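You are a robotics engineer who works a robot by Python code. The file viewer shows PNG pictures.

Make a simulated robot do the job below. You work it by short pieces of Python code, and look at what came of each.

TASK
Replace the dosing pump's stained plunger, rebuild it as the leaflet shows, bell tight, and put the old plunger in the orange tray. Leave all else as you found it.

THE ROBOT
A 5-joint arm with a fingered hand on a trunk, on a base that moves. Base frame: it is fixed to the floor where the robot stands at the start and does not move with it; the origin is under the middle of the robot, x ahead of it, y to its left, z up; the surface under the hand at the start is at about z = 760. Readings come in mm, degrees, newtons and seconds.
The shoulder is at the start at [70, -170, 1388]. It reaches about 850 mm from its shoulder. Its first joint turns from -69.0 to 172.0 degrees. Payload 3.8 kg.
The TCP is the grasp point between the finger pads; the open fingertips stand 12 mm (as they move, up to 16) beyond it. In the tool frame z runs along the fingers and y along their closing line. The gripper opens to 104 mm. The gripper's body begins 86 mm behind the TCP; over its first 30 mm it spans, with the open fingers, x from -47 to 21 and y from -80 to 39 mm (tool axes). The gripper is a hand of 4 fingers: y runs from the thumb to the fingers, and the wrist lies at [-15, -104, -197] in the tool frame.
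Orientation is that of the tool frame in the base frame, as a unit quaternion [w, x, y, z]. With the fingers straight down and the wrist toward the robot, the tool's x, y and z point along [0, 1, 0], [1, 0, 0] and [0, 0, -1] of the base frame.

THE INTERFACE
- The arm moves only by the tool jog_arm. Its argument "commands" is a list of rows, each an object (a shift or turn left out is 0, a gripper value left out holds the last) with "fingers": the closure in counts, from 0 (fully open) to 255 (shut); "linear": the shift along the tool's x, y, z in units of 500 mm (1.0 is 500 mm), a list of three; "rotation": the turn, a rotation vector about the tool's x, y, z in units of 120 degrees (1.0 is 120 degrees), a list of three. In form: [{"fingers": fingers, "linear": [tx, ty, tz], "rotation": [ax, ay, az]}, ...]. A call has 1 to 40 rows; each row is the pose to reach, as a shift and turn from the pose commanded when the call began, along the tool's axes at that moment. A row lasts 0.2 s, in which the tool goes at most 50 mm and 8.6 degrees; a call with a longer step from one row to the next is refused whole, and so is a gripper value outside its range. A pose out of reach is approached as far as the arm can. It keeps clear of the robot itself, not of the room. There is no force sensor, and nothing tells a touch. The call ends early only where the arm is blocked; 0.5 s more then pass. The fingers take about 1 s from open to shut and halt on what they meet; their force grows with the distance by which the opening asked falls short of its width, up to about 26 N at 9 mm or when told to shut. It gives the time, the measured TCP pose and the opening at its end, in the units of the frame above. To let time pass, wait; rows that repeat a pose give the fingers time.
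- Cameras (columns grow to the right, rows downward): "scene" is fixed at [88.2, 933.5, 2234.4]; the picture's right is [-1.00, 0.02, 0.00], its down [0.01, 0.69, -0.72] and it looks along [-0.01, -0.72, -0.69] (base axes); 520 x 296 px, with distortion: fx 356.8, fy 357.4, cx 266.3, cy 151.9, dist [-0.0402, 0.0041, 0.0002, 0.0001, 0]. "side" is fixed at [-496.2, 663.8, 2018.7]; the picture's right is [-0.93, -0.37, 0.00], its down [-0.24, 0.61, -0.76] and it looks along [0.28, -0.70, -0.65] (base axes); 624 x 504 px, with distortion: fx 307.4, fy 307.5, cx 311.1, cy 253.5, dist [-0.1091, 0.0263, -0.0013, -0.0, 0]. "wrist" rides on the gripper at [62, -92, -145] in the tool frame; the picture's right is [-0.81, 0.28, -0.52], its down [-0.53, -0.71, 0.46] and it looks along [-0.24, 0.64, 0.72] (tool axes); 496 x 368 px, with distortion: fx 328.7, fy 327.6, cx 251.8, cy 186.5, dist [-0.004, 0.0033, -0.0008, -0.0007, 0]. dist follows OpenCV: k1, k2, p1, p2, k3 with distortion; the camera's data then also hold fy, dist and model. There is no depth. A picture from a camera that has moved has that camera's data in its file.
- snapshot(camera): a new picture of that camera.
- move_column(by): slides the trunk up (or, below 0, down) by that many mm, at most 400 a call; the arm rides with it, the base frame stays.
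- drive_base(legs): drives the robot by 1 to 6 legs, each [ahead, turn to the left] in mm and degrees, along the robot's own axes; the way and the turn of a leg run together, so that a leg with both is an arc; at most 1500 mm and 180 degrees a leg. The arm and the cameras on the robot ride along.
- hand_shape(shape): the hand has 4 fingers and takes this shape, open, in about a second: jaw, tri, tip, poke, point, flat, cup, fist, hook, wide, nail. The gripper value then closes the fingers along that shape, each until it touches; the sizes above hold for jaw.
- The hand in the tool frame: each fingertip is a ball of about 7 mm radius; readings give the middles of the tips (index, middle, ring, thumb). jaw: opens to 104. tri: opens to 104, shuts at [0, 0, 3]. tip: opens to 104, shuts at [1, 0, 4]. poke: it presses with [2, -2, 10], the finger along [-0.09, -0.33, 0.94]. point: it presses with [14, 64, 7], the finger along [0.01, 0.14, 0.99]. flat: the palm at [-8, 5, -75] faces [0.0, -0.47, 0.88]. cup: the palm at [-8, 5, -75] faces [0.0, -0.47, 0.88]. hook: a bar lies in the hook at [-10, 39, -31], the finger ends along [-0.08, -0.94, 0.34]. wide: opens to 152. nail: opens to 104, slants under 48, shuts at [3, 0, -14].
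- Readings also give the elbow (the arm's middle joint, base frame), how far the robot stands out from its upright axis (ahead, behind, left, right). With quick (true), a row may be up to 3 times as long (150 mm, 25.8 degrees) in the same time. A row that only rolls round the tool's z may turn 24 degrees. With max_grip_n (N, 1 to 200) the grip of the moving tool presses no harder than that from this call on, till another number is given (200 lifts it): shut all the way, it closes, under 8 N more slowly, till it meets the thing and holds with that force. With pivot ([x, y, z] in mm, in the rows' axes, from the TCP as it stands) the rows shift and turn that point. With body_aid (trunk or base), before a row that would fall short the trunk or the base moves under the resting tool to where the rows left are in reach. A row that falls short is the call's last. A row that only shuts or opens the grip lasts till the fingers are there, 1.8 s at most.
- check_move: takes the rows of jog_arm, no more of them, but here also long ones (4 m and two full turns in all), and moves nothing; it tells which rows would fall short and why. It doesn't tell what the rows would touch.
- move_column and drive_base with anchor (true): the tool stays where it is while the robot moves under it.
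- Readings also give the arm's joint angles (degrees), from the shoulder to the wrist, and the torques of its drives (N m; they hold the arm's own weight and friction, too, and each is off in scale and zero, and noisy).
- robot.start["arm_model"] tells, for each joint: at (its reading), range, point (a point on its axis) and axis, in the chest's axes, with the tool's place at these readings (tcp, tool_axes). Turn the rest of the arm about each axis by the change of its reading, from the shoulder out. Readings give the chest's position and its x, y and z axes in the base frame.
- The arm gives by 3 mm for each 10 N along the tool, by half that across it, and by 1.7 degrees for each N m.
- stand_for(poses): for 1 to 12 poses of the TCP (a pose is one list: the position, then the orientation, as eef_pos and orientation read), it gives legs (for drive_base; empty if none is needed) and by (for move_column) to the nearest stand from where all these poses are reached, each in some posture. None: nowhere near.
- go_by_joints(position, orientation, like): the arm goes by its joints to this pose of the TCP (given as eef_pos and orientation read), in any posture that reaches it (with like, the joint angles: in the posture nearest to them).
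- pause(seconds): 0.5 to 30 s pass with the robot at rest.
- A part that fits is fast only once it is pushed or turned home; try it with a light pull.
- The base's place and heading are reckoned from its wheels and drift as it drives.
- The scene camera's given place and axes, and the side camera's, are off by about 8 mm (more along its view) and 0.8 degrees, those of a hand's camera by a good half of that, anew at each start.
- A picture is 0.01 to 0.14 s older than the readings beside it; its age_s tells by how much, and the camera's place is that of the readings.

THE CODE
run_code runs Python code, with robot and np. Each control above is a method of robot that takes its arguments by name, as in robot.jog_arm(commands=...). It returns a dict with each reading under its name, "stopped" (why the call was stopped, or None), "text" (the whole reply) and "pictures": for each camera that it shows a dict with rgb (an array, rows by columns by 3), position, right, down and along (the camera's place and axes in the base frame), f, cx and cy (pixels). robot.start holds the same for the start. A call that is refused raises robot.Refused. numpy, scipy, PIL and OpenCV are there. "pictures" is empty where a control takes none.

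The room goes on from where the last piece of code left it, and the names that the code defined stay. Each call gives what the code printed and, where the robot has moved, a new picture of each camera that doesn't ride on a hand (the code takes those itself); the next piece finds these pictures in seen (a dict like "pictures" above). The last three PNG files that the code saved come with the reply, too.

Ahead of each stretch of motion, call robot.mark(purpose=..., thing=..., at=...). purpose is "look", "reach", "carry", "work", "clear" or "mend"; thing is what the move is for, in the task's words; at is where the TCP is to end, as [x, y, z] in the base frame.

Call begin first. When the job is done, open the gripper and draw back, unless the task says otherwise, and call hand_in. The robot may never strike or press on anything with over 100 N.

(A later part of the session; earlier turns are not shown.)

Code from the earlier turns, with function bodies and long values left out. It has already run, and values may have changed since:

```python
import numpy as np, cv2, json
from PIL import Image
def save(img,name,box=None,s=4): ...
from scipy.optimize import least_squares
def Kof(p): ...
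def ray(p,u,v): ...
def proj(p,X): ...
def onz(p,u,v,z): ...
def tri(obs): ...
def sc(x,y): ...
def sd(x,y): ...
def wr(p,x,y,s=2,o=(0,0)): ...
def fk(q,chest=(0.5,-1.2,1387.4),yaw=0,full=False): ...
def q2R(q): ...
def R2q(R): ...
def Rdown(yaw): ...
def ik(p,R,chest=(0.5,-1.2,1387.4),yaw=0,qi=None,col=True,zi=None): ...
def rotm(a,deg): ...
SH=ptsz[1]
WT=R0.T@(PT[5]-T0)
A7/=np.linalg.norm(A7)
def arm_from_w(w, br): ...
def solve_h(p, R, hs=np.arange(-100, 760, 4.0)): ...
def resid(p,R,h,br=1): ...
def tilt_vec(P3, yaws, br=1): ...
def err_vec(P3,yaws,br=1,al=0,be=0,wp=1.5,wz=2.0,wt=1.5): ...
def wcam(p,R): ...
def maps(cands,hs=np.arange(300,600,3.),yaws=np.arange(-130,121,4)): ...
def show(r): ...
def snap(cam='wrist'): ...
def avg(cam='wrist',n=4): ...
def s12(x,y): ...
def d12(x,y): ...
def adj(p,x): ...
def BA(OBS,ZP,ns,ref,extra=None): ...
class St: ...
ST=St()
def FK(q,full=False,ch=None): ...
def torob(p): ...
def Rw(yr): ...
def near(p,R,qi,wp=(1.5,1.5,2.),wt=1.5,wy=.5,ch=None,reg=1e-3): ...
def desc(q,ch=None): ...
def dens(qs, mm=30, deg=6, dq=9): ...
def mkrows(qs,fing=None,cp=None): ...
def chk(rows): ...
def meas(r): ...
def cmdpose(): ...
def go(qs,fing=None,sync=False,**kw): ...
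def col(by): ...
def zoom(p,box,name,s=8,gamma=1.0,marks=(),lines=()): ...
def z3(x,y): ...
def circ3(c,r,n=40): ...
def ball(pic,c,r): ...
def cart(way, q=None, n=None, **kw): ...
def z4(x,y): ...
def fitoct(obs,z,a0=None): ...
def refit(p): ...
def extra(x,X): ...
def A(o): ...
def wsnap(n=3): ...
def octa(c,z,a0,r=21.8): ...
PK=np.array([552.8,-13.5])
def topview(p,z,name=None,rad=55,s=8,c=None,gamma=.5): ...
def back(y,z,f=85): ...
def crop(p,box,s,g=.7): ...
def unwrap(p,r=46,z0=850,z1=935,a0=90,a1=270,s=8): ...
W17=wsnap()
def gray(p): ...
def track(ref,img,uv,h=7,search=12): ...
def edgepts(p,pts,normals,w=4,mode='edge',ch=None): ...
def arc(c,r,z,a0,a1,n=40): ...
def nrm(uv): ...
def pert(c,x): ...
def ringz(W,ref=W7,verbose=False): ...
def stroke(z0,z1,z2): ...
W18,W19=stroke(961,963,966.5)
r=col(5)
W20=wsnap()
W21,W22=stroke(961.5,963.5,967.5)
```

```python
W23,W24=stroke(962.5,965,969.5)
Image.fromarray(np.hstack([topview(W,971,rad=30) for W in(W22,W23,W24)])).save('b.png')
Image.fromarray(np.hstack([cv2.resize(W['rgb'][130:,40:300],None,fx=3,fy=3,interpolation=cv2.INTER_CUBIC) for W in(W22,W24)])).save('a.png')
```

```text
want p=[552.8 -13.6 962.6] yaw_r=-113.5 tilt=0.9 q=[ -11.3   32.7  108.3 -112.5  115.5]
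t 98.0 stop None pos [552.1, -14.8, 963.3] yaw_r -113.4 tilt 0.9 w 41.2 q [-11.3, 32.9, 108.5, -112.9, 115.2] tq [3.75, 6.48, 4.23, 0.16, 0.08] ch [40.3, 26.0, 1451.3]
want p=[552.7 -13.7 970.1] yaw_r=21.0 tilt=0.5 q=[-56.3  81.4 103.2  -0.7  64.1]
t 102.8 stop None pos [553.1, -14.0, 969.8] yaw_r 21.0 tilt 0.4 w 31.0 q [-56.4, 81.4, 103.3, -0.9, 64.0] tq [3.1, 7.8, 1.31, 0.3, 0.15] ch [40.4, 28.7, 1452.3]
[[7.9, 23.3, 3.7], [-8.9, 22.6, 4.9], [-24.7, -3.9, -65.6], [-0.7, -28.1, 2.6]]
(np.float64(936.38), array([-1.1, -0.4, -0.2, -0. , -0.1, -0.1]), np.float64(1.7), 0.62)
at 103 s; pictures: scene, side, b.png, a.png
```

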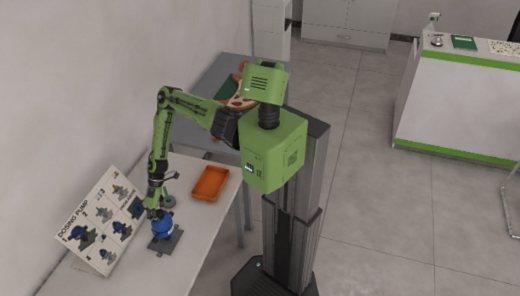

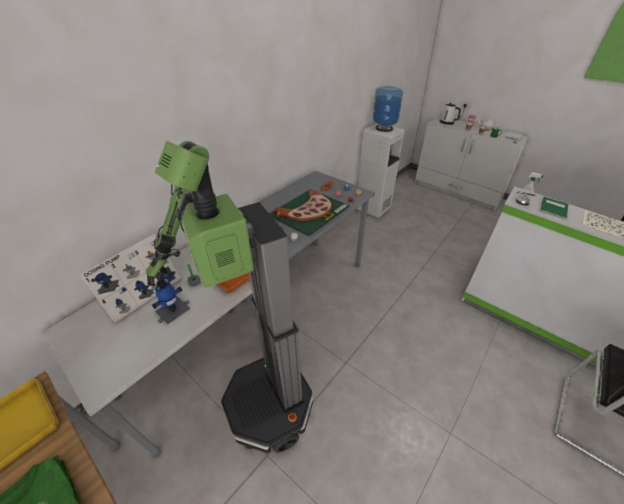

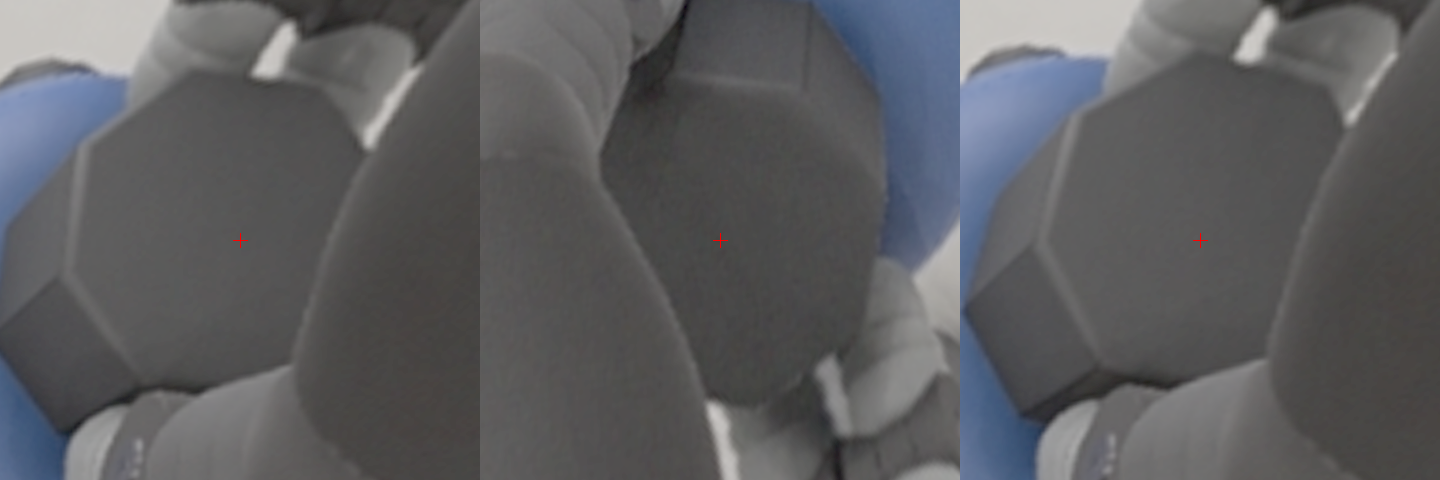

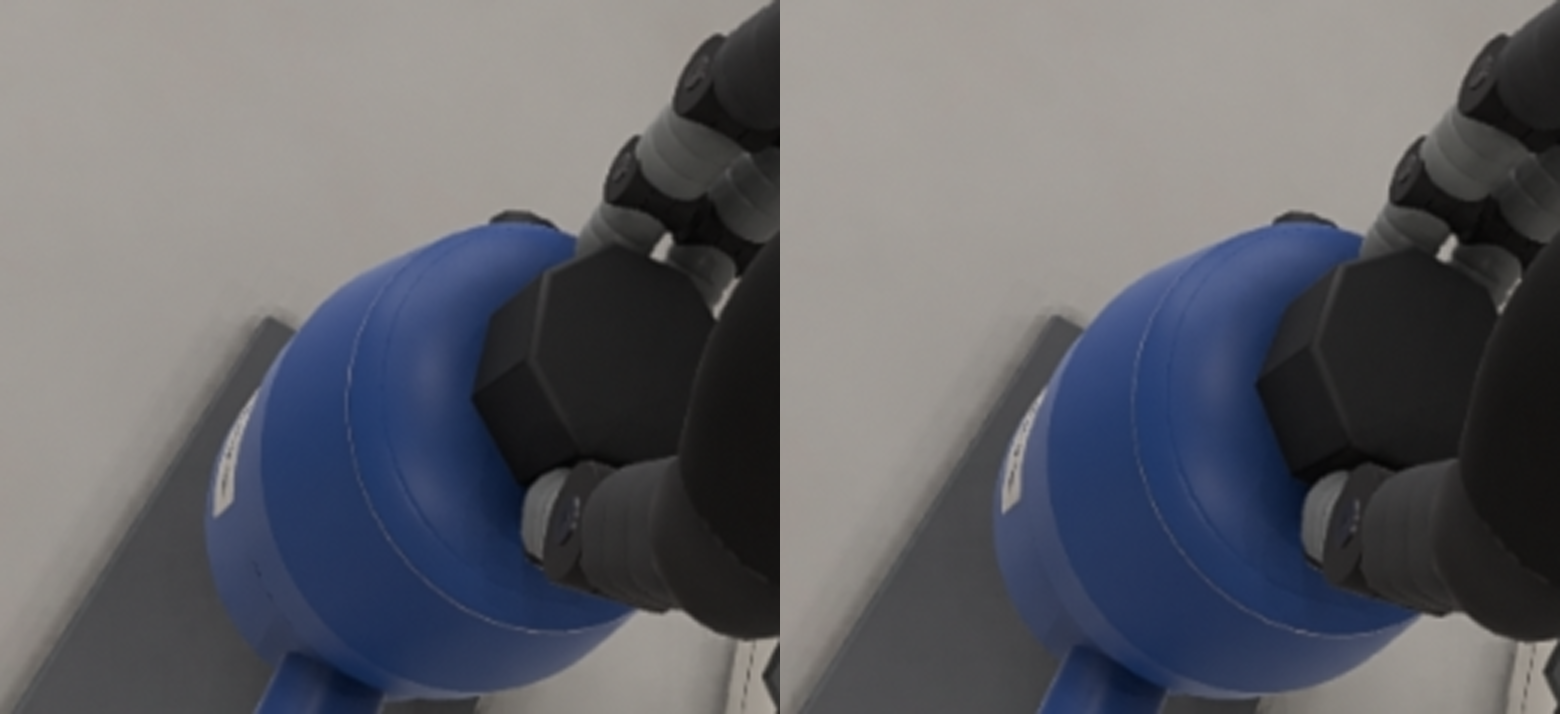

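```python
robot.mark(purpose='carry',thing='bell (lift off)',at=[552.8,-13.5,1006])
r=col(8);print(r['fingertips'],r['trunk travel left (down, up)'])
W25=wsnap()
Image.fromarray(np.hstack([cv2.resize(W['rgb'][130:,40:300],None,fx=3,fy=3,interpolation=cv2.INTER_CUBIC) for W in(W24,W25)])).save('a.png')
```

```text
want p=[552.7 -13.7 978.1] yaw_r=21.0 tilt=0.5 q=[-56.3  81.4 103.2  -0.7  64.1]
t 103.6 stop None pos [552.0, -13.8, 978.2] yaw_r 21.0 tilt 0.4 w 31.0 q [-56.4, 81.4, 103.4, -1.0, 64.1] tq [2.89, 7.66, 1.24, 0.37, 0.15] ch [40.6, 27.7, 1460.7]
[[7.9, 23.3, 3.7], [-8.9, 22.6, 4.9], [-24.7, -3.9, -65.6], [-0.7, -28.1, 2.6]] [-912.0, 28.0]
at 104 s; pictures: scene, side, a.png
```

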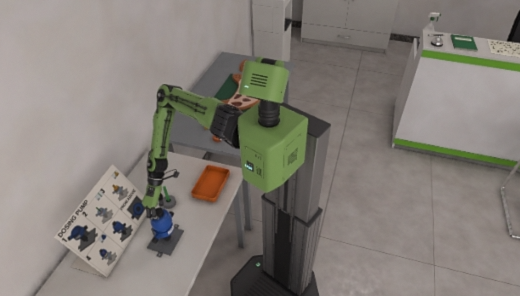

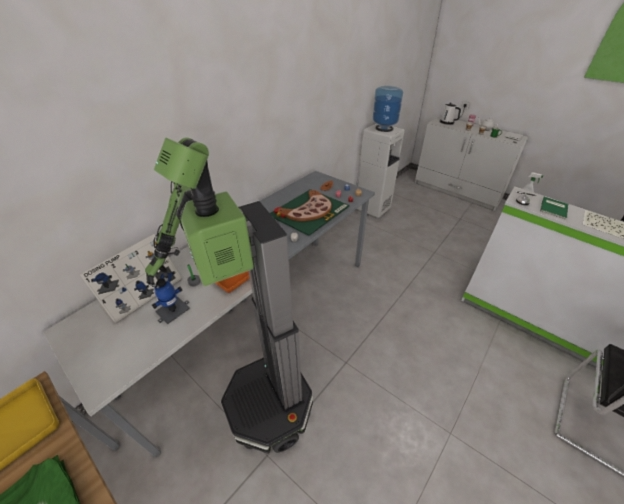

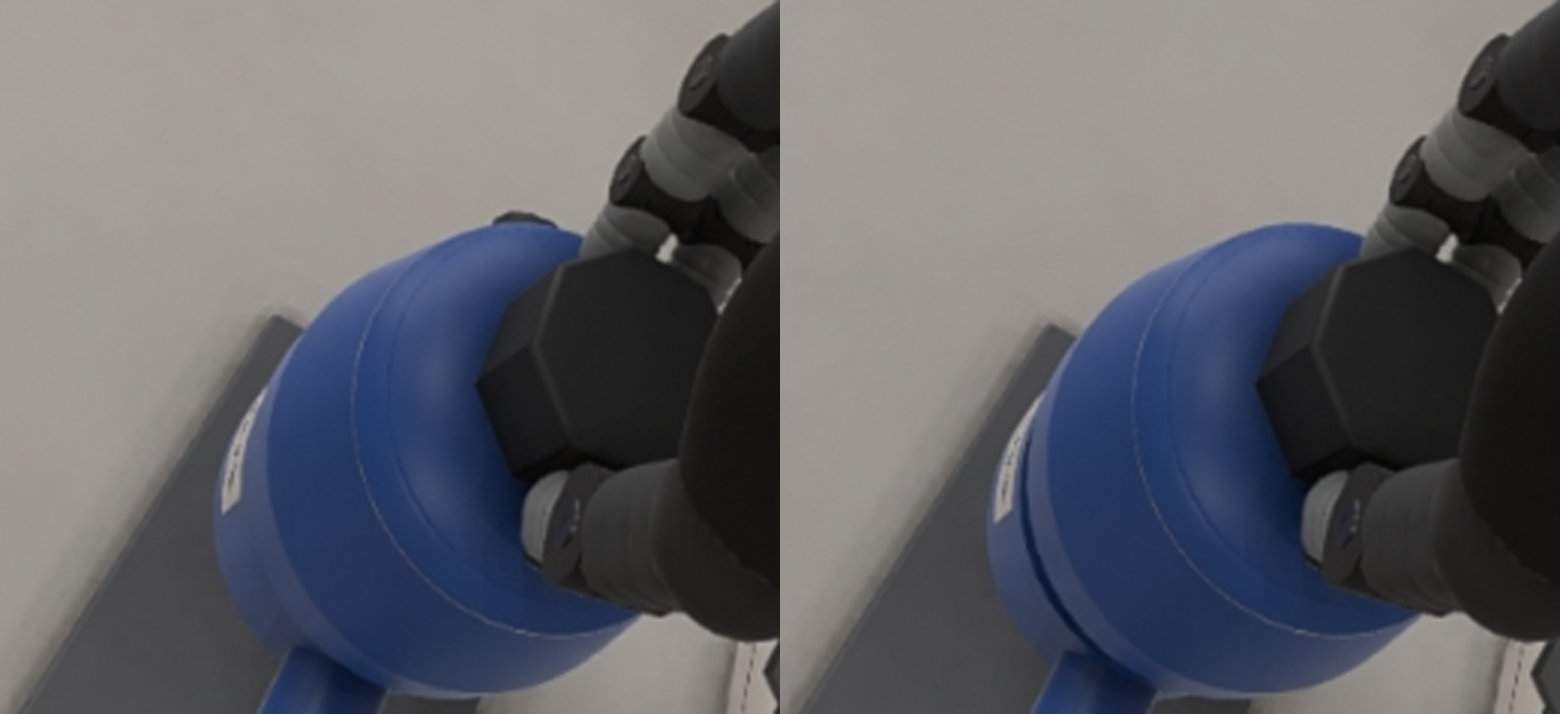

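```python
r=col(28)
def yaw_of(q):
    R=FK(q)[1];return (np.degrees(np.arctan2(R[1,1],R[0,1]))-ST.th+180)%360-180
YG=np.arange(-170,40,2.)
def costmap(Pw,ch=None):
    ch=ST.ch if ch is None else ch
    G=np.array([np.r_[torob(p)[:2],ch[2]-p[2]] for p in Pw]);Tt,Mg=err_vec(G,YG,0)
    C=np.where((Mg>1.5)&np.isfinite(Tt),Tt**2,1e3)
    for k,y in enumerate(YG):
        R=Rdown(y);q1,q2,q4,n=arm_from_w(G*[1,1,-1]+R@WT-SH,0);a=R@A7
        # wrist pitch limit
        for i in np.where(C[:,k]<100)[0]:
            R4=rotm([0,-1,0],np.degrees(q1[i]))@rotm([-1,0,0],np.degrees(q2[i]))@rotm([0,-1,0],np.degrees(q4[i]));al=R4.T@a
            if abs(np.degrees(np.arctan2(al[0],-al[2])))>113.8:C[i,k]=1e3
    return C
def spline(way,step=8,rad=25):
    # polyline with rounded corners
    way=[np.array(w,float) for w in way];out=[way[0]]
    for i in range(1,len(way)-1):
        a,b,c=way[i-1:i+2];ra_=min(rad,np.linalg.norm(b-a)/2);rc=min(rad,np.linalg.norm(c-b)/2)
        A_=b+(a-b)/np.linalg.norm(a-b)*ra_;C_=b+(c-b)/np.linalg.norm(c-b)*rc
        out+=[(1-t)**2*A_+2*t*(1-t)*b+t*t*C_ for t in np.linspace(0,1,9)]
    out.append(way[-1]);out=np.array(out);s=np.r_[0,np.cumsum(np.linalg.norm(np.diff(out,axis=0),axis=1)+1e-9)]
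    t=np.linspace(0,s[-1],max(3,int(s[-1]/step)+1));return np.stack([np.interp(t,s,out[:,k]) for k in range(3)],1)
def plan(way,yend=None,mu=.05,step=8,rad=25,q=None,ch=None,wend=6,y0=None):
    q=ST.q if q is None else q
    Pw=spline([FK(q,ch=ch)[0]]+list(way),step,rad);C=costmap(Pw,ch);C[-1]*=wend;C[-2]*=2
    ys=yaw_of(q);Dm=mu*(YG[:,None]-YG[None])**2
    V=np.where(np.abs(YG-ys)<=1.01,0,1e9);B=[]
    for i in range(1,len(Pw)):
        M=V[:,None]+Dm;B.append(M.argmin(0));V=M.min(0)+C[i]
    k=V.argmin() if yend is None else np.abs(YG-yend).argmin();ks=[k]
    for b in B[::-1]:k=b[k];ks.append(k)
    Y=YG[ks[::-1]].copy();Y[0]=ys
    if yend is not None:Y[-1]=yend
    for _ in range(2):Y[1:-1]=(Y[:-2]+2*Y[1:-1]+Y[2:])/4
    out=[q]
    for i in range(1,len(Pw)):
        n=max(1,int(abs(Y[i]-Y[i-1])/5))
        for t in np.arange(1,n+1)/n:
            q=near(Pw[i-1]+(Pw[i]-Pw[i-1])*t,Rw(Y[i-1]+(Y[i]-Y[i-1])*t),q,wp=(.7,.7,1.),ch=ch);out.append(q)
    return out
for B in((540,190),(500,160),(580,200),(450,70),(430,-120),(460,200)):
    print(B,torob(B))
    for z in(1040,950,850,800):
        print('   ',z,[(y,round(float(c)**.5,1)) for y,c in zip(YG,costmap([np.r_[B,z]])[0]) if c<.1])
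```

```text
want p=[ 552.7  -13.7 1006.1] yaw_r=21.0 tilt=0.5 q=[-56.3  81.4 103.2  -0.7  64.1]
t 104.7 stop None pos [552.9, -14.8, 1004.3] yaw_r 20.8 tilt 0.3 w 31.0 q [-56.4, 81.3, 103.3, -1.0, 64.1] tq [3.49, 8.07, 1.62, 0.44, 0.15] ch [40.6, 27.4, 1487.5]
(540, 190) [ 446.8 -277.9    0. ]
    1040 [(np.float64(-26.0), 0.2)]
    950 [(np.float64(-20.0), 0.0)]
    850 [(np.float64(-16.0), 0.1)]
    800 []
(500, 160) [ 398.1 -266.6    0. ]
    1040 [(np.float64(-24.0), 0.3)]
    950 [(np.float64(-18.0), 0.1)]
    850 [(np.float64(-14.0), 0.1)]
    800 []
(580, 200) [ 480.2 -302.1    0. ]
    1040 [(np.float64(-30.0), 0.1)]
    950 [(np.float64(-24.0), 0.0)]
    850 [(np.float64(-20.0), 0.1)]
    800 [(np.float64(-18.0), 0.1)]
(450, 70) [ 297.1 -286.2    0. ]
    1040 [(np.float64(-22.0), 0.0)]
    950 [(np.float64(-16.0), 0.2)]
    850 [(np.float64(-168.0), 0.0), (np.float64(-14.0), 0.2)]
    800 [(np.float64(-170.0), 0.1)]
(430, -120) [ 138.7 -393.1    0. ]
    1040 [(np.float64(-92.0), 0.1), (np.float64(-90.0), 0.2)]
    950 [(np.float64(-122.0), 0.2), (np.float64(-120.0), 0.2)]
    850 [(np.float64(-140.0), 0.1), (np.float64(-4.0), 0.2)]
    800 [(np.float64(-146.0), 0.1), (np.float64(-12.0), 0.1)]
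(460, 200) [ 403.  -210.2    0. ]
    1040 [(np.float64(-12.0), 0.3)]
    950 []
    850 []
    800 [(np.float64(-6.0), 0.3)]
at 105 s; pictures: scene, side
```

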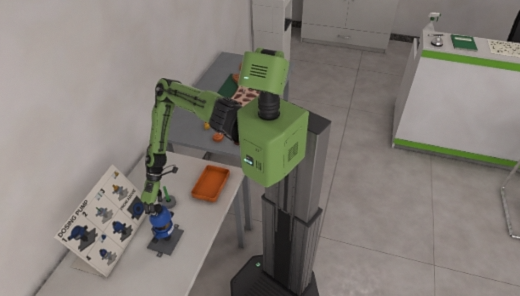

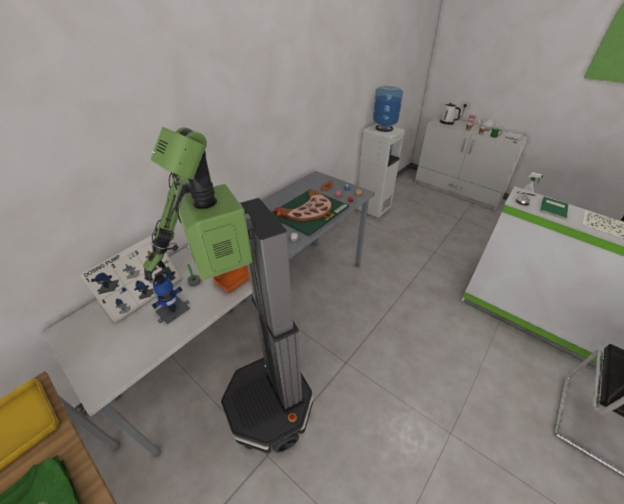

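```python
W26=wsnap()
pth=dens(cart([(np.r_[PK,1010],-15),(np.r_[PK,1028],-38),(np.r_[PK,1046],-48)],wp=(.7,.7,1.)),deg=7,mm=12)
for q in pth:print(desc(q))
r=go(pth,255)
W27=wsnap();D3=avg('side',6)
Image.fromarray(np.hstack([cv2.resize(W['rgb'][130:,20:280],None,fx=3,fy=3,interpolation=cv2.INTER_CUBIC) for W in(W26,W27)])).save('a.png')
Image.fromarray(crop(D3,(130,245,210,330),12)).save('b.png')
```

```text
p=[ 552.7  -13.6 1006.2] yaw_r=17.7 tilt=0.7 q=[-56.5  81.8 104.3  -3.6  67.5]
p=[ 552.8  -13.4 1006.5] yaw_r=11.5 tilt=2.1 q=[-56.6  82.1 106.6  -9.8  72.7]
p=[ 552.8  -13.4 1007.1] yaw_r=5.1 tilt=2.7 q=[-56.2  81.1 109.2 -16.6  76.6]
p=[ 552.8  -13.4 1008. ] yaw_r=-1.2 tilt=2.6 q=[-55.3  79.3 111.4 -22.7  79.9]
p=[ 552.9  -13.4 1008.9] yaw_r=-7.6 tilt=2.0 q=[-54.   77.  113.2 -28.3  82.7]
p=[ 552.9  -13.4 1009.8] yaw_r=-13.9 tilt=1.2 q=[-52.6  74.2 114.8 -33.6  85.1]
p=[ 552.8  -13.5 1014. ] yaw_r=-20.2 tilt=0.7 q=[-51.7  72.9 117.  -39.6  88.9]
p=[ 552.8  -13.5 1019. ] yaw_r=-26.6 tilt=0.0 q=[-50.6  71.4 119.1 -45.5  92.5]
p=[ 552.8  -13.5 1024. ] yaw_r=-32.9 tilt=1.0 q=[-49.1  69.2 121.  -51.6  95.1]
p=[ 552.8  -13.5 1030.1] yaw_r=-39.2 tilt=2.1 q=[-47.   66.5 123.  -58.1  97. ]
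p=[ 552.9  -13.5 1041. ] yaw_r=-45.3 tilt=3.3 q=[-45.4  65.2 125.6 -65.3 100. ]
p=[ 552.7  -13.5 1045.9] yaw_r=-48.0 tilt=3.8 q=[-44.4  64.3 126.8 -68.7 100.8]
want p=[ 552.7  -13.5 1045.9] yaw_r=-48.0 tilt=3.8 q=[-44.4  64.3 126.8 -68.7 100.8]
t 107.5 stop None pos [551.7, -13.7, 1047.0] yaw_r -48.1 tilt 3.7 w 30.9 q [-44.3, 64.1, 127.0, -69.0, 100.7] tq [1.14, 8.79, 3.22, -0.11, 0.23] ch [40.1, 27.6, 1487.5]
at 108 s; pictures: scene, side, a.png, b.png
```

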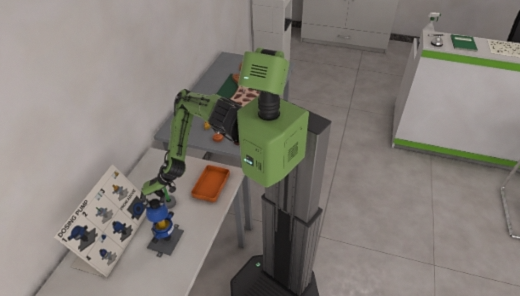

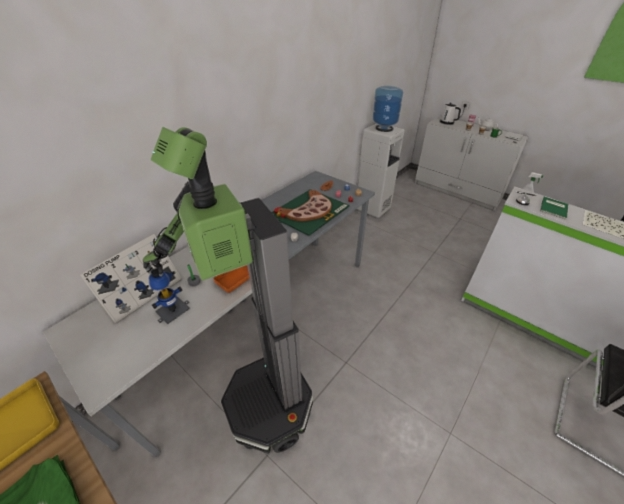

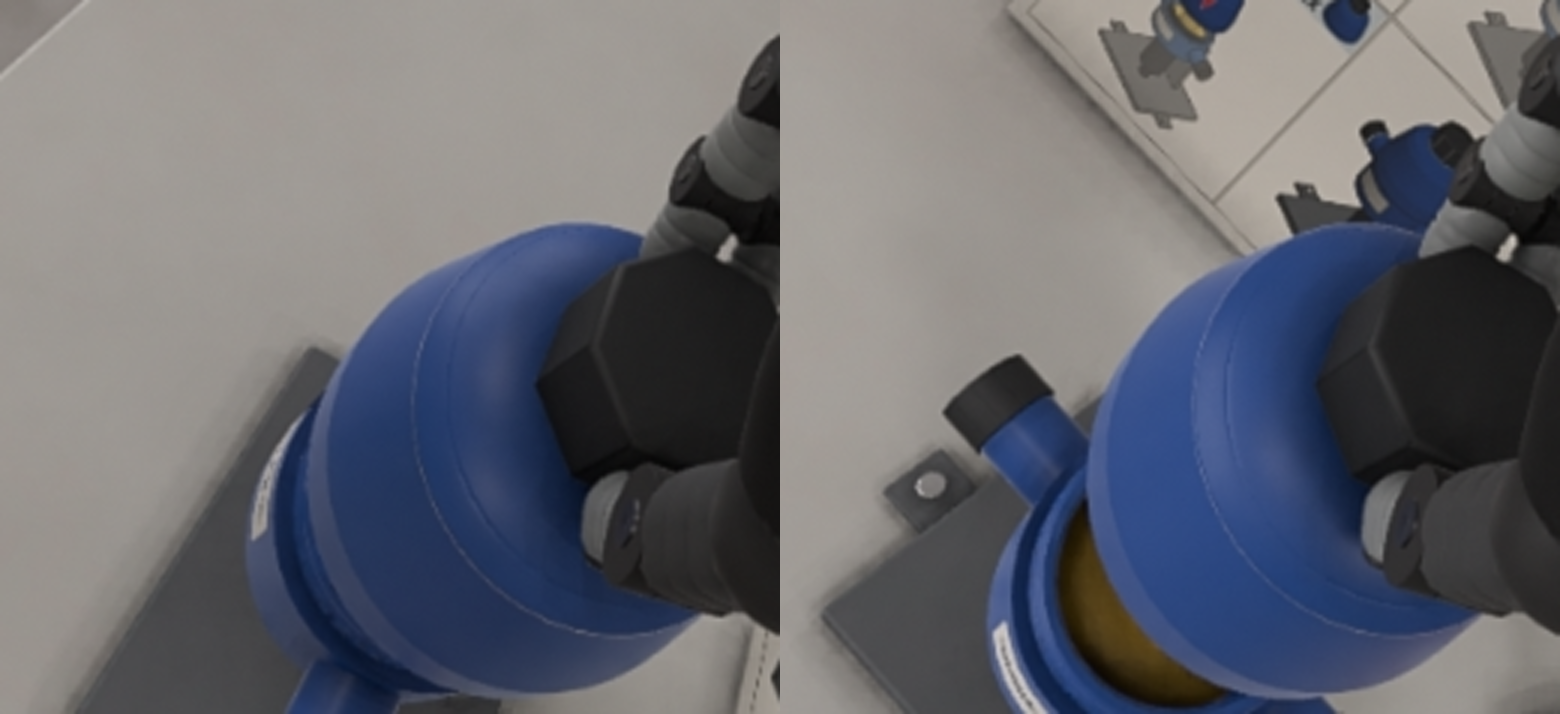

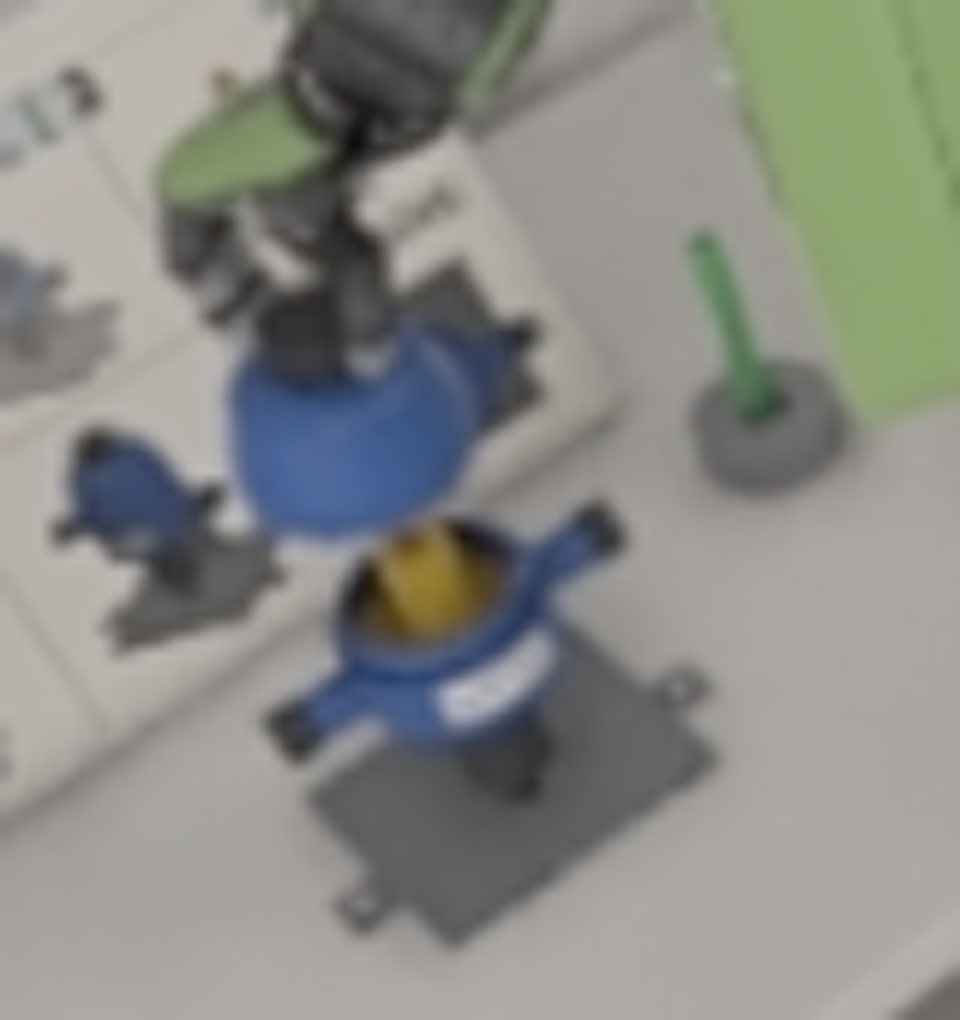

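```python
zoom(W27,(75,225,215,368),'a.png',7,.5)
zoom(W26,(90,215,260,368),'b.png',6,.5)
```

```text
at 108 s; pictures: a.png, b.png
```

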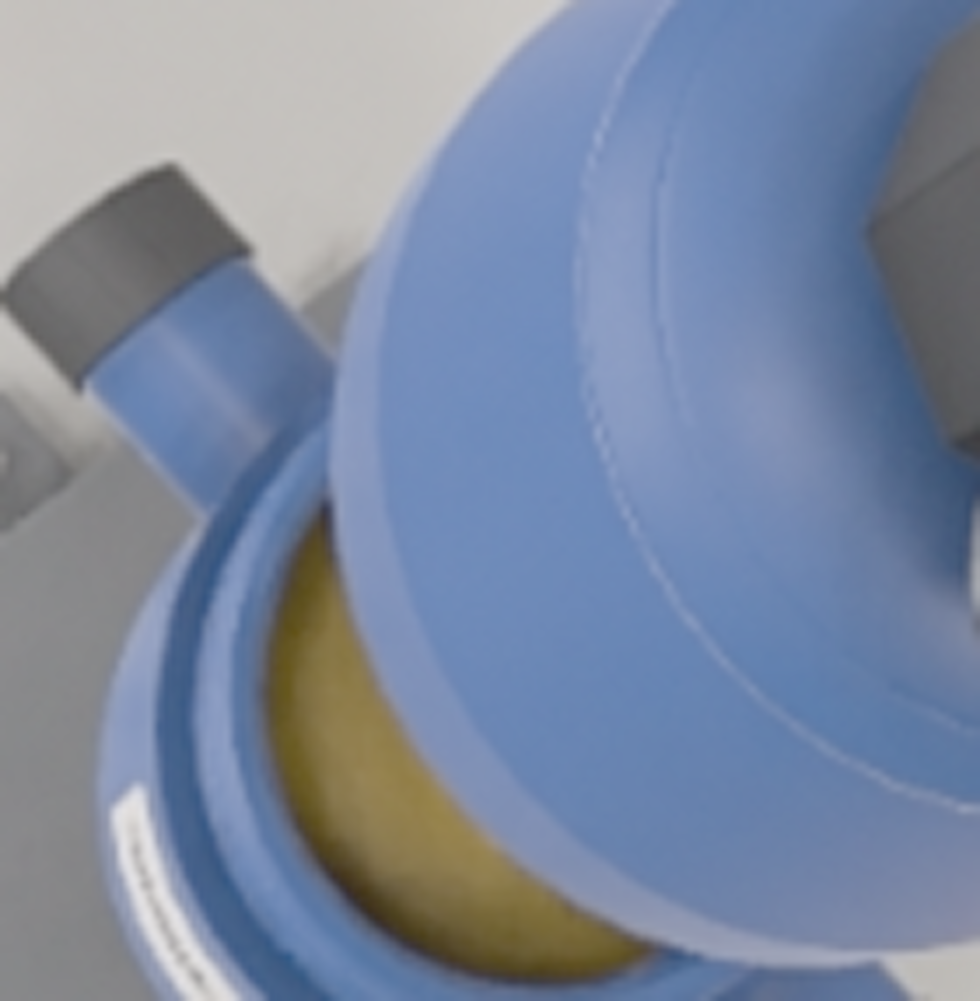

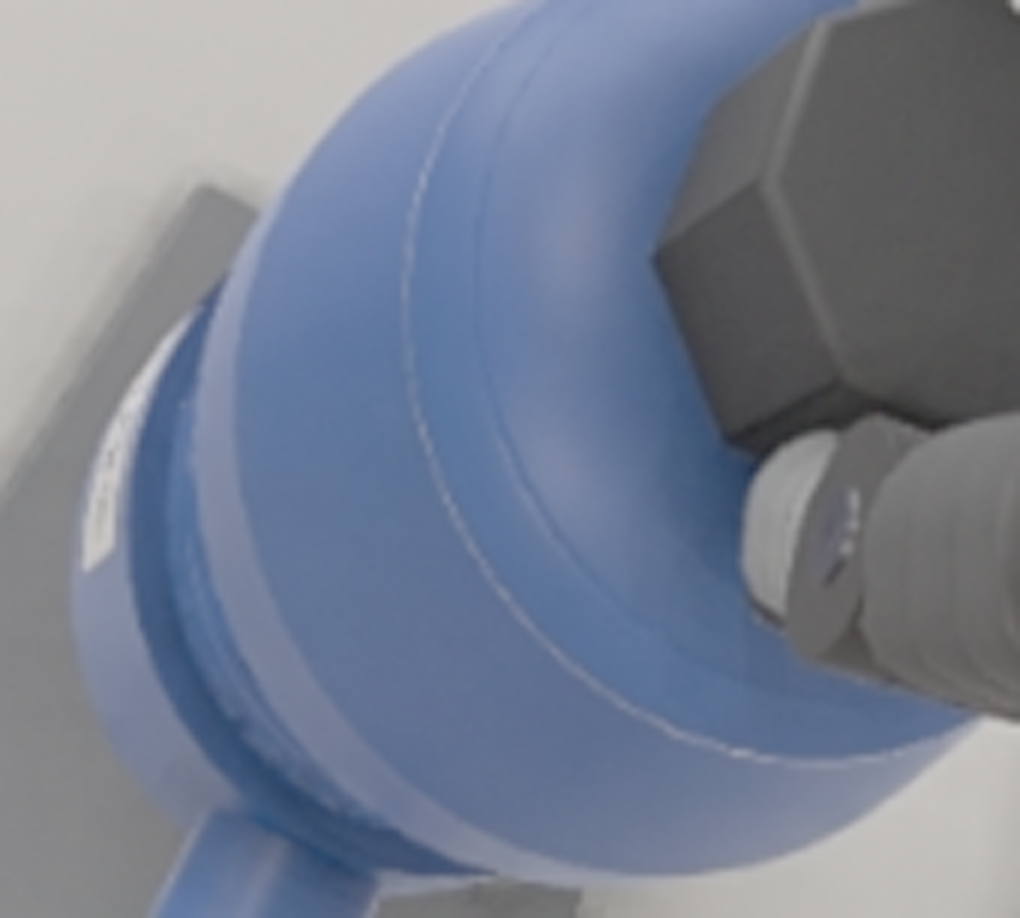

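```python
np.set_printoptions(precision=1,suppress=True,linewidth=170)
def w27(l):return [A(wr(W27,x,y,7,(75,225))) for x,y in l]
def w26(l):return [A(wr(W26,x,y,6,(90,215))) for x,y in l]
def fitc(obs,c=None,z0=885,r0=46):
    def f(x):
        cc=x[2:4] if c is None else c
        return np.array([np.linalg.norm(onz(*o,x[0])[:2]-cc)-x[1] for o in obs])
    s=least_squares(f,[z0,r0]+([552,-13] if c is None else []));return s.x,round(float(np.abs(s.fun).max()),2)
sh=w27([(212,515),(178,590),(158,690),(160,790),(188,890),(235,968),(290,418)])+w26([(218,285),(165,365),(132,470),(128,560),(150,660),(200,755),(250,805)])
print('shoulder',fitc(sh,PK),fitc(sh))
nk=w27([(325,430),(270,520),(240,610),(232,700),(245,790),(285,880),(345,955),(400,995)])
print('neck top outer',fitc(nk,PK))
ni=w27([(325,505),(283,580),(262,690),(285,800),(345,890),(440,962),(545,985),(650,960)])
print('neck inner',fitc(ni,PK))
rim=[(235,270),(205,350),(193,450),(205,560),(250,680),(330,785),(440,858),(540,882)]
o=w26(rim)
print('skirt (axis fixed)',fitc(o,W26['tp'][:2],930),'tcp',W26['tp'])
for z in(915,920,925,930,935):
    X=np.array([onz(*a,z) for a in o]);s=least_squares(lambda x:np.linalg.norm(X[:,:2]-x[:2],axis=1)-x[2],[552,-13,46]);print(z,s.x)
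kt=w26([(822,20),(768,182),(845,385)]);kb=w26([(712,103),(653,258),(728,440)])
for z in(1008,1011,1014):print(z,fitoct(kt,z))
se=w26([(500,25),(420,190),(405,310),(425,450),(500,595),(620,705),(750,758),(900,755)])
for z in(970,973,976):
    X=np.array([onz(*a,z) for a in se]);s=least_squares(lambda x:np.linalg.norm(X[:,:2]-x[:2],axis=1)-x[2],[552,-13,46]);print('seam',z,s.x)
```

```text
shoulder (array([888.8,  45.6]), 0.59) (array([889. ,  45.1, 552.1, -13.1]), 0.14)
neck top outer (array([902.3,  40.7]), 0.22)
neck inner (array([893.7,  35. ]), 0.6)
skirt (axis fixed) (array([928.6,  46.8]), 0.67) tcp [ 552.4  -14.6 1005. ]
915 [557.4 -10.2  49.6]
920 [555.4 -11.7  48.5]
925 [553.4 -13.1  47.4]
930 [551.4 -14.6  46.3]
935 [549.5 -16.   45.3]
1008 (array([553.7, -13.2,  22.3, 140.8]), np.float64(0.33))
1011 (array([551.8, -14.5,  21.9, 140.8]), np.float64(0.32))
1014 (array([549.9, -15.9,  21.4, 140.8]), np.float64(0.31))
seam 970 [556.3 -10.4  43. ]
seam 973 [554.8 -11.6  42.2]
seam 976 [553.2 -12.7  41.5]
at 108 s; pictures: none, as the robot has not moved
```

```python
B1=np.array([548.,195.])
robot.mark(purpose='carry',thing='bell (set aside on the table)',at=[548,195,830])
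pth=plan([np.r_[B1+[0,-30],1040],np.r_[B1,900],np.r_[B1,845]],rad=70)
rows=dens(pth,mm=32)
qe=near(np.r_[B1,837],Rw(yaw_of(pth[-1])),pth[-1],wy=30,wt=.3);qe2=near(np.r_[B1,833],Rw(yaw_of(qe)),qe,wy=30,wt=.3);qe3=near(np.r_[B1,830],Rw(yaw_of(qe)),qe,wy=30,wt=.3)
rows+=[qe,qe2,qe3]
for q in rows:print(desc(q))
r=go(rows,255)
W28=wsnap()
Image.fromarray(np.hstack([cv2.resize(W['rgb'][130:,20:280],None,fx=3,fy=3,interpolation=cv2.INTER_CUBIC) for W in(W27,W28)])).save('a.png')
```

```text
p=[ 554.5  -11.6 1046.3] yaw_r=-51.1 tilt=4.3 q=[-40.8  59.9 126.8 -72.9  97.4]
p=[ 553.    -3.7 1045.6] yaw_r=-56.8 tilt=3.8 q=[-34.1  52.1 126.8 -80.8  91.7]
p=[ 552.4    6.1 1045.2] yaw_r=-62.5 tilt=2.6 q=[-28.1  46.3 126.  -87.8  88.7]
p=[ 551.5   30.8 1044.4] yaw_r=-63.0 tilt=0.5 q=[-22.1  40.7 124.8 -91.2  82.7]
p=[ 551.    51.9 1043.7] yaw_r=-57.2 tilt=0.1 q=[-19.9  38.2 124.3 -88.9  75.6]
p=[ 550.5   70.5 1043.1] yaw_r=-51.3 tilt=0.2 q=[-18.3  36.1 123.7 -86.3  68.9]
p=[ 549.9   93.9 1042.3] yaw_r=-45.5 tilt=0.3 q=[-15.6  32.9 122.6 -84.2  61.1]
p=[ 549.3  117.4 1039.3] yaw_r=-39.6 tilt=0.2 q=[-13.1  29.5 121.  -81.8  53.2]
p=[ 548.7  140.4 1030.7] yaw_r=-33.8 tilt=0.1 q=[-10.8  25.9 118.2 -78.3  45.4]
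p=[ 548.2  163.4 1009.9] yaw_r=-28.5 tilt=0.1 q=[ -8.7  21.9 113.  -73.   38. ]
p=[548.  176.7 981.9] yaw_r=-24.7 tilt=0.1 q=[ -7.7  19.1 106.9 -66.5  32.9]
p=[548.  183.8 951.5] yaw_r=-22.1 tilt=0.2 q=[ -6.9  17.2 100.4 -59.9  29.4]
p=[548.  189.6 920.8] yaw_r=-20.0 tilt=0.1 q=[ -5.8  15.4  93.4 -53.4  26.3]
p=[548.  193.9 889.9] yaw_r=-18.1 tilt=0.0 q=[ -4.3  13.9  85.8 -46.7  23.5]
p=[548.  195.  858.8] yaw_r=-17.1 tilt=0.1 q=[ -2.5  12.8  77.5 -40.   21.8]
p=[548. 195. 845.] yaw_r=-16.0 tilt=0.4 q=[ -1.5  12.3  73.5 -36.6  20.2]
p=[548. 195. 837.] yaw_r=-16.4 tilt=0.0 q=[ -0.9  12.1  71.1 -35.   20.4]
p=[548. 195. 833.] yaw_r=-16.3 tilt=0.0 q=[ -0.5  12.   69.8 -34.   20.2]
p=[548. 195. 830.] yaw_r=-16.2 tilt=0.0 q=[ -0.2  11.9  68.9 -33.3  20. ]
want p=[548. 195. 830.] yaw_r=-16.2 tilt=0.0 q=[ -0.2  11.9  68.9 -33.3  20. ]
t 111.6 stop None pos [549.7, 195.2, 829.4] yaw_r -16.2 tilt 0.1 w 30.9 q [-0.1, 11.8, 68.6, -33.3, 19.9] tq [7.66, 2.99, 5.15, 0.6, 0.1] ch [40.1, 27.9, 1487.6]
at 112 s; pictures: scene, side, a.png
```

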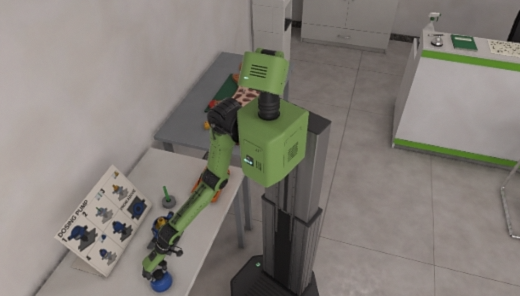

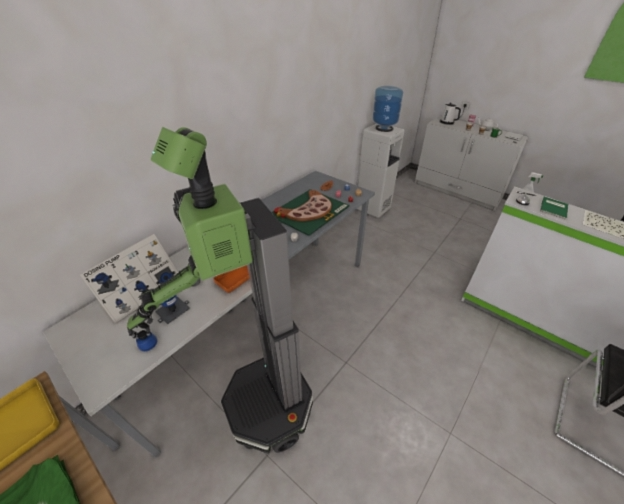

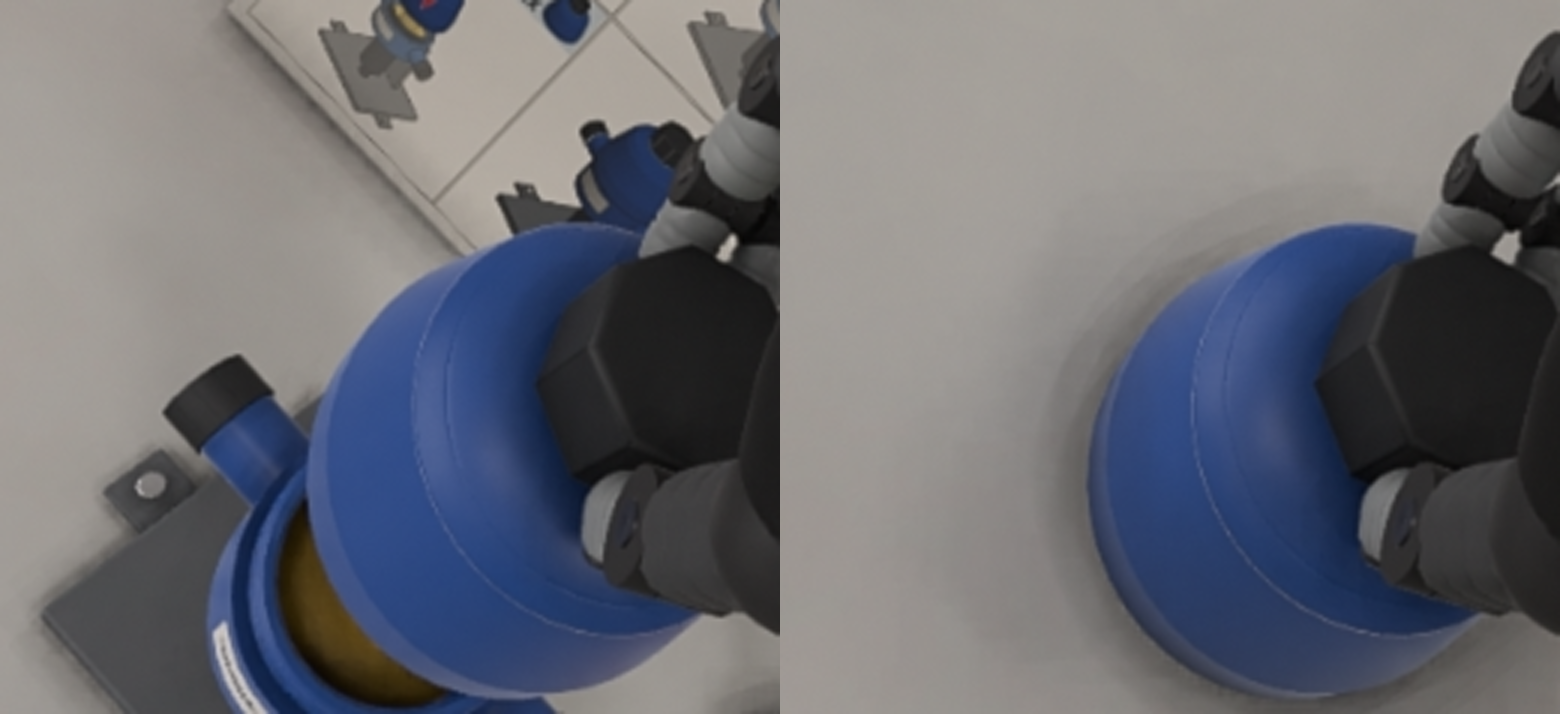

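```python
def exact(p,y,q=None,ch=None): return near(np.array(p,float),Rw(y),ST.q if q is None else q,wp=(.3,.3,.3),wt=.2,wy=30,ch=ch)
qd=exact(np.r_[B1,828],-16)
r=go([qd,qd],[255,85]);print(r['fingertips'])
W29=wsnap();QB1=ST.q.copy()
PK=np.array([552.4,-13.4])
robot.mark(purpose='reach',thing='yellow piston',at=[552.4,-13.4,1009])
pth=plan([np.r_[B1,975],np.r_[PK+[0,60],1009],np.r_[PK,1009]],rad=60,yend=-22,mu=.3)
pth[-1]=exact(np.r_[PK,1009],-22,pth[-1])
rows=dens(pth,mm=35)
for q in rows:print(desc(q))
r=go(rows,np.r_[[85]*3,np.linspace(85,120,len(rows)-3)]);print(r['fingertips'])
W30=wsnap()
Image.fromarray(np.hstack([cv2.resize(W['rgb'][130:,20:280],None,fx=3,fy=3,interpolation=cv2.INTER_CUBIC) for W in(W28,W29)])).save('a.png')
zoom(W30,(90,210,260,368),'b.png',6,.6)
D4=avg('side',6);S4=avg('scene',6)
Image.fromarray(np.hstack([crop(D4,(130,265,200,360),8),crop(S4,(130,200,200,295),8)])).save('c.png')
```

```text
want p=[548. 195. 828.] yaw_r=-16.1 tilt=0.0 q=[ -0.1  11.8  68.2 -32.8  19.9]
t 113.0 stop None pos [547.1, 196.5, 827.6] yaw_r -16.2 tilt 0.1 w 68.8 q [-0.1, 11.7, 68.2, -33.0, 19.9] tq [6.98, 3.69, 4.71, 0.68, 0.18] ch [40.9, 26.9, 1486.8]
[[8.9, 40.7, 4.6], [-8.8, 42.7, 3.5], [-24.5, -6.9, -56.4], [-0.3, -43.2, 3.1]]
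p=[548.  195.  842.7] yaw_r=-16.1 tilt=0.2 q=[ -1.4  12.3  72.9 -36.2  20.3]
p=[548.  195.  872.8] yaw_r=-17.9 tilt=0.3 q=[ -3.3  13.3  81.3 -43.2  22.9]
p=[548.  195.  905.4] yaw_r=-18.4 tilt=0.1 q=[ -4.7  14.4  89.4 -49.9  24. ]
p=[548.1 192.3 937.9] yaw_r=-20.4 tilt=0.1 q=[ -5.7  15.8  96.8 -56.9  26.8]
p=[548.6 177.3 966.5] yaw_r=-23.4 tilt=0.1 q=[ -7.7  18.5 103.9 -63.   31.4]
p=[549.3 150.1 984. ] yaw_r=-28.2 tilt=0.0 q=[-11.   22.6 109.3 -67.   38.8]
p=[550.2 119.6 992.2] yaw_r=-33.3 tilt=0.0 q=[-14.8  27.1 112.8 -69.2  47.1]
p=[551.1  90.8 998.7] yaw_r=-38.3 tilt=0.0 q=[-18.5  31.6 115.6 -71.   55.5]
p=[ 551.8   61.9 1004.3] yaw_r=-42.0 tilt=0.7 q=[-23.   36.6 117.8 -71.4  63.7]
p=[ 552.4   32.3 1008.1] yaw_r=-39.2 tilt=2.6 q=[-30.6  44.4 119.5 -65.2  70.5]
p=[ 552.7   15.2 1008.9] yaw_r=-33.8 tilt=3.3 q=[-37.2  51.8 119.3 -56.7  75.4]
p=[ 552.4    3.1 1009. ] yaw_r=-28.3 tilt=2.7 q=[-42.9  59.  118.3 -48.7  80. ]
p=[ 552.7   -9.1 1009.1] yaw_r=-23.0 tilt=1.0 q=[-48.2  66.7 116.8 -41.9  84.5]
p=[ 552.4  -13.4 1009. ] yaw_r=-20.6 tilt=0.0 q=[-50.2  69.8 116.2 -39.3  86.1]
want p=[ 552.4  -13.4 1009. ] yaw_r=-20.6 tilt=0.0 q=[-50.2  69.8 116.2 -39.3  86.1]
t 116.3 stop None pos [551.7, -12.8, 1007.6] yaw_r -20.6 tilt 0.2 w 55.1 q [-50.1, 69.6, 116.3, -39.3, 85.8] tq [1.34, 8.5, 2.47, 0.04, 0.19] ch [40.9, 27.1, 1486.8]
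[[8.5, 34.8, 3.9], [-9.0, 34.9, 4.4], [-25.2, -6.6, -55.2], [0.2, -35.1, 2.7]]
at 116 s; pictures: scene, side, a.png, b.png, c.png
```

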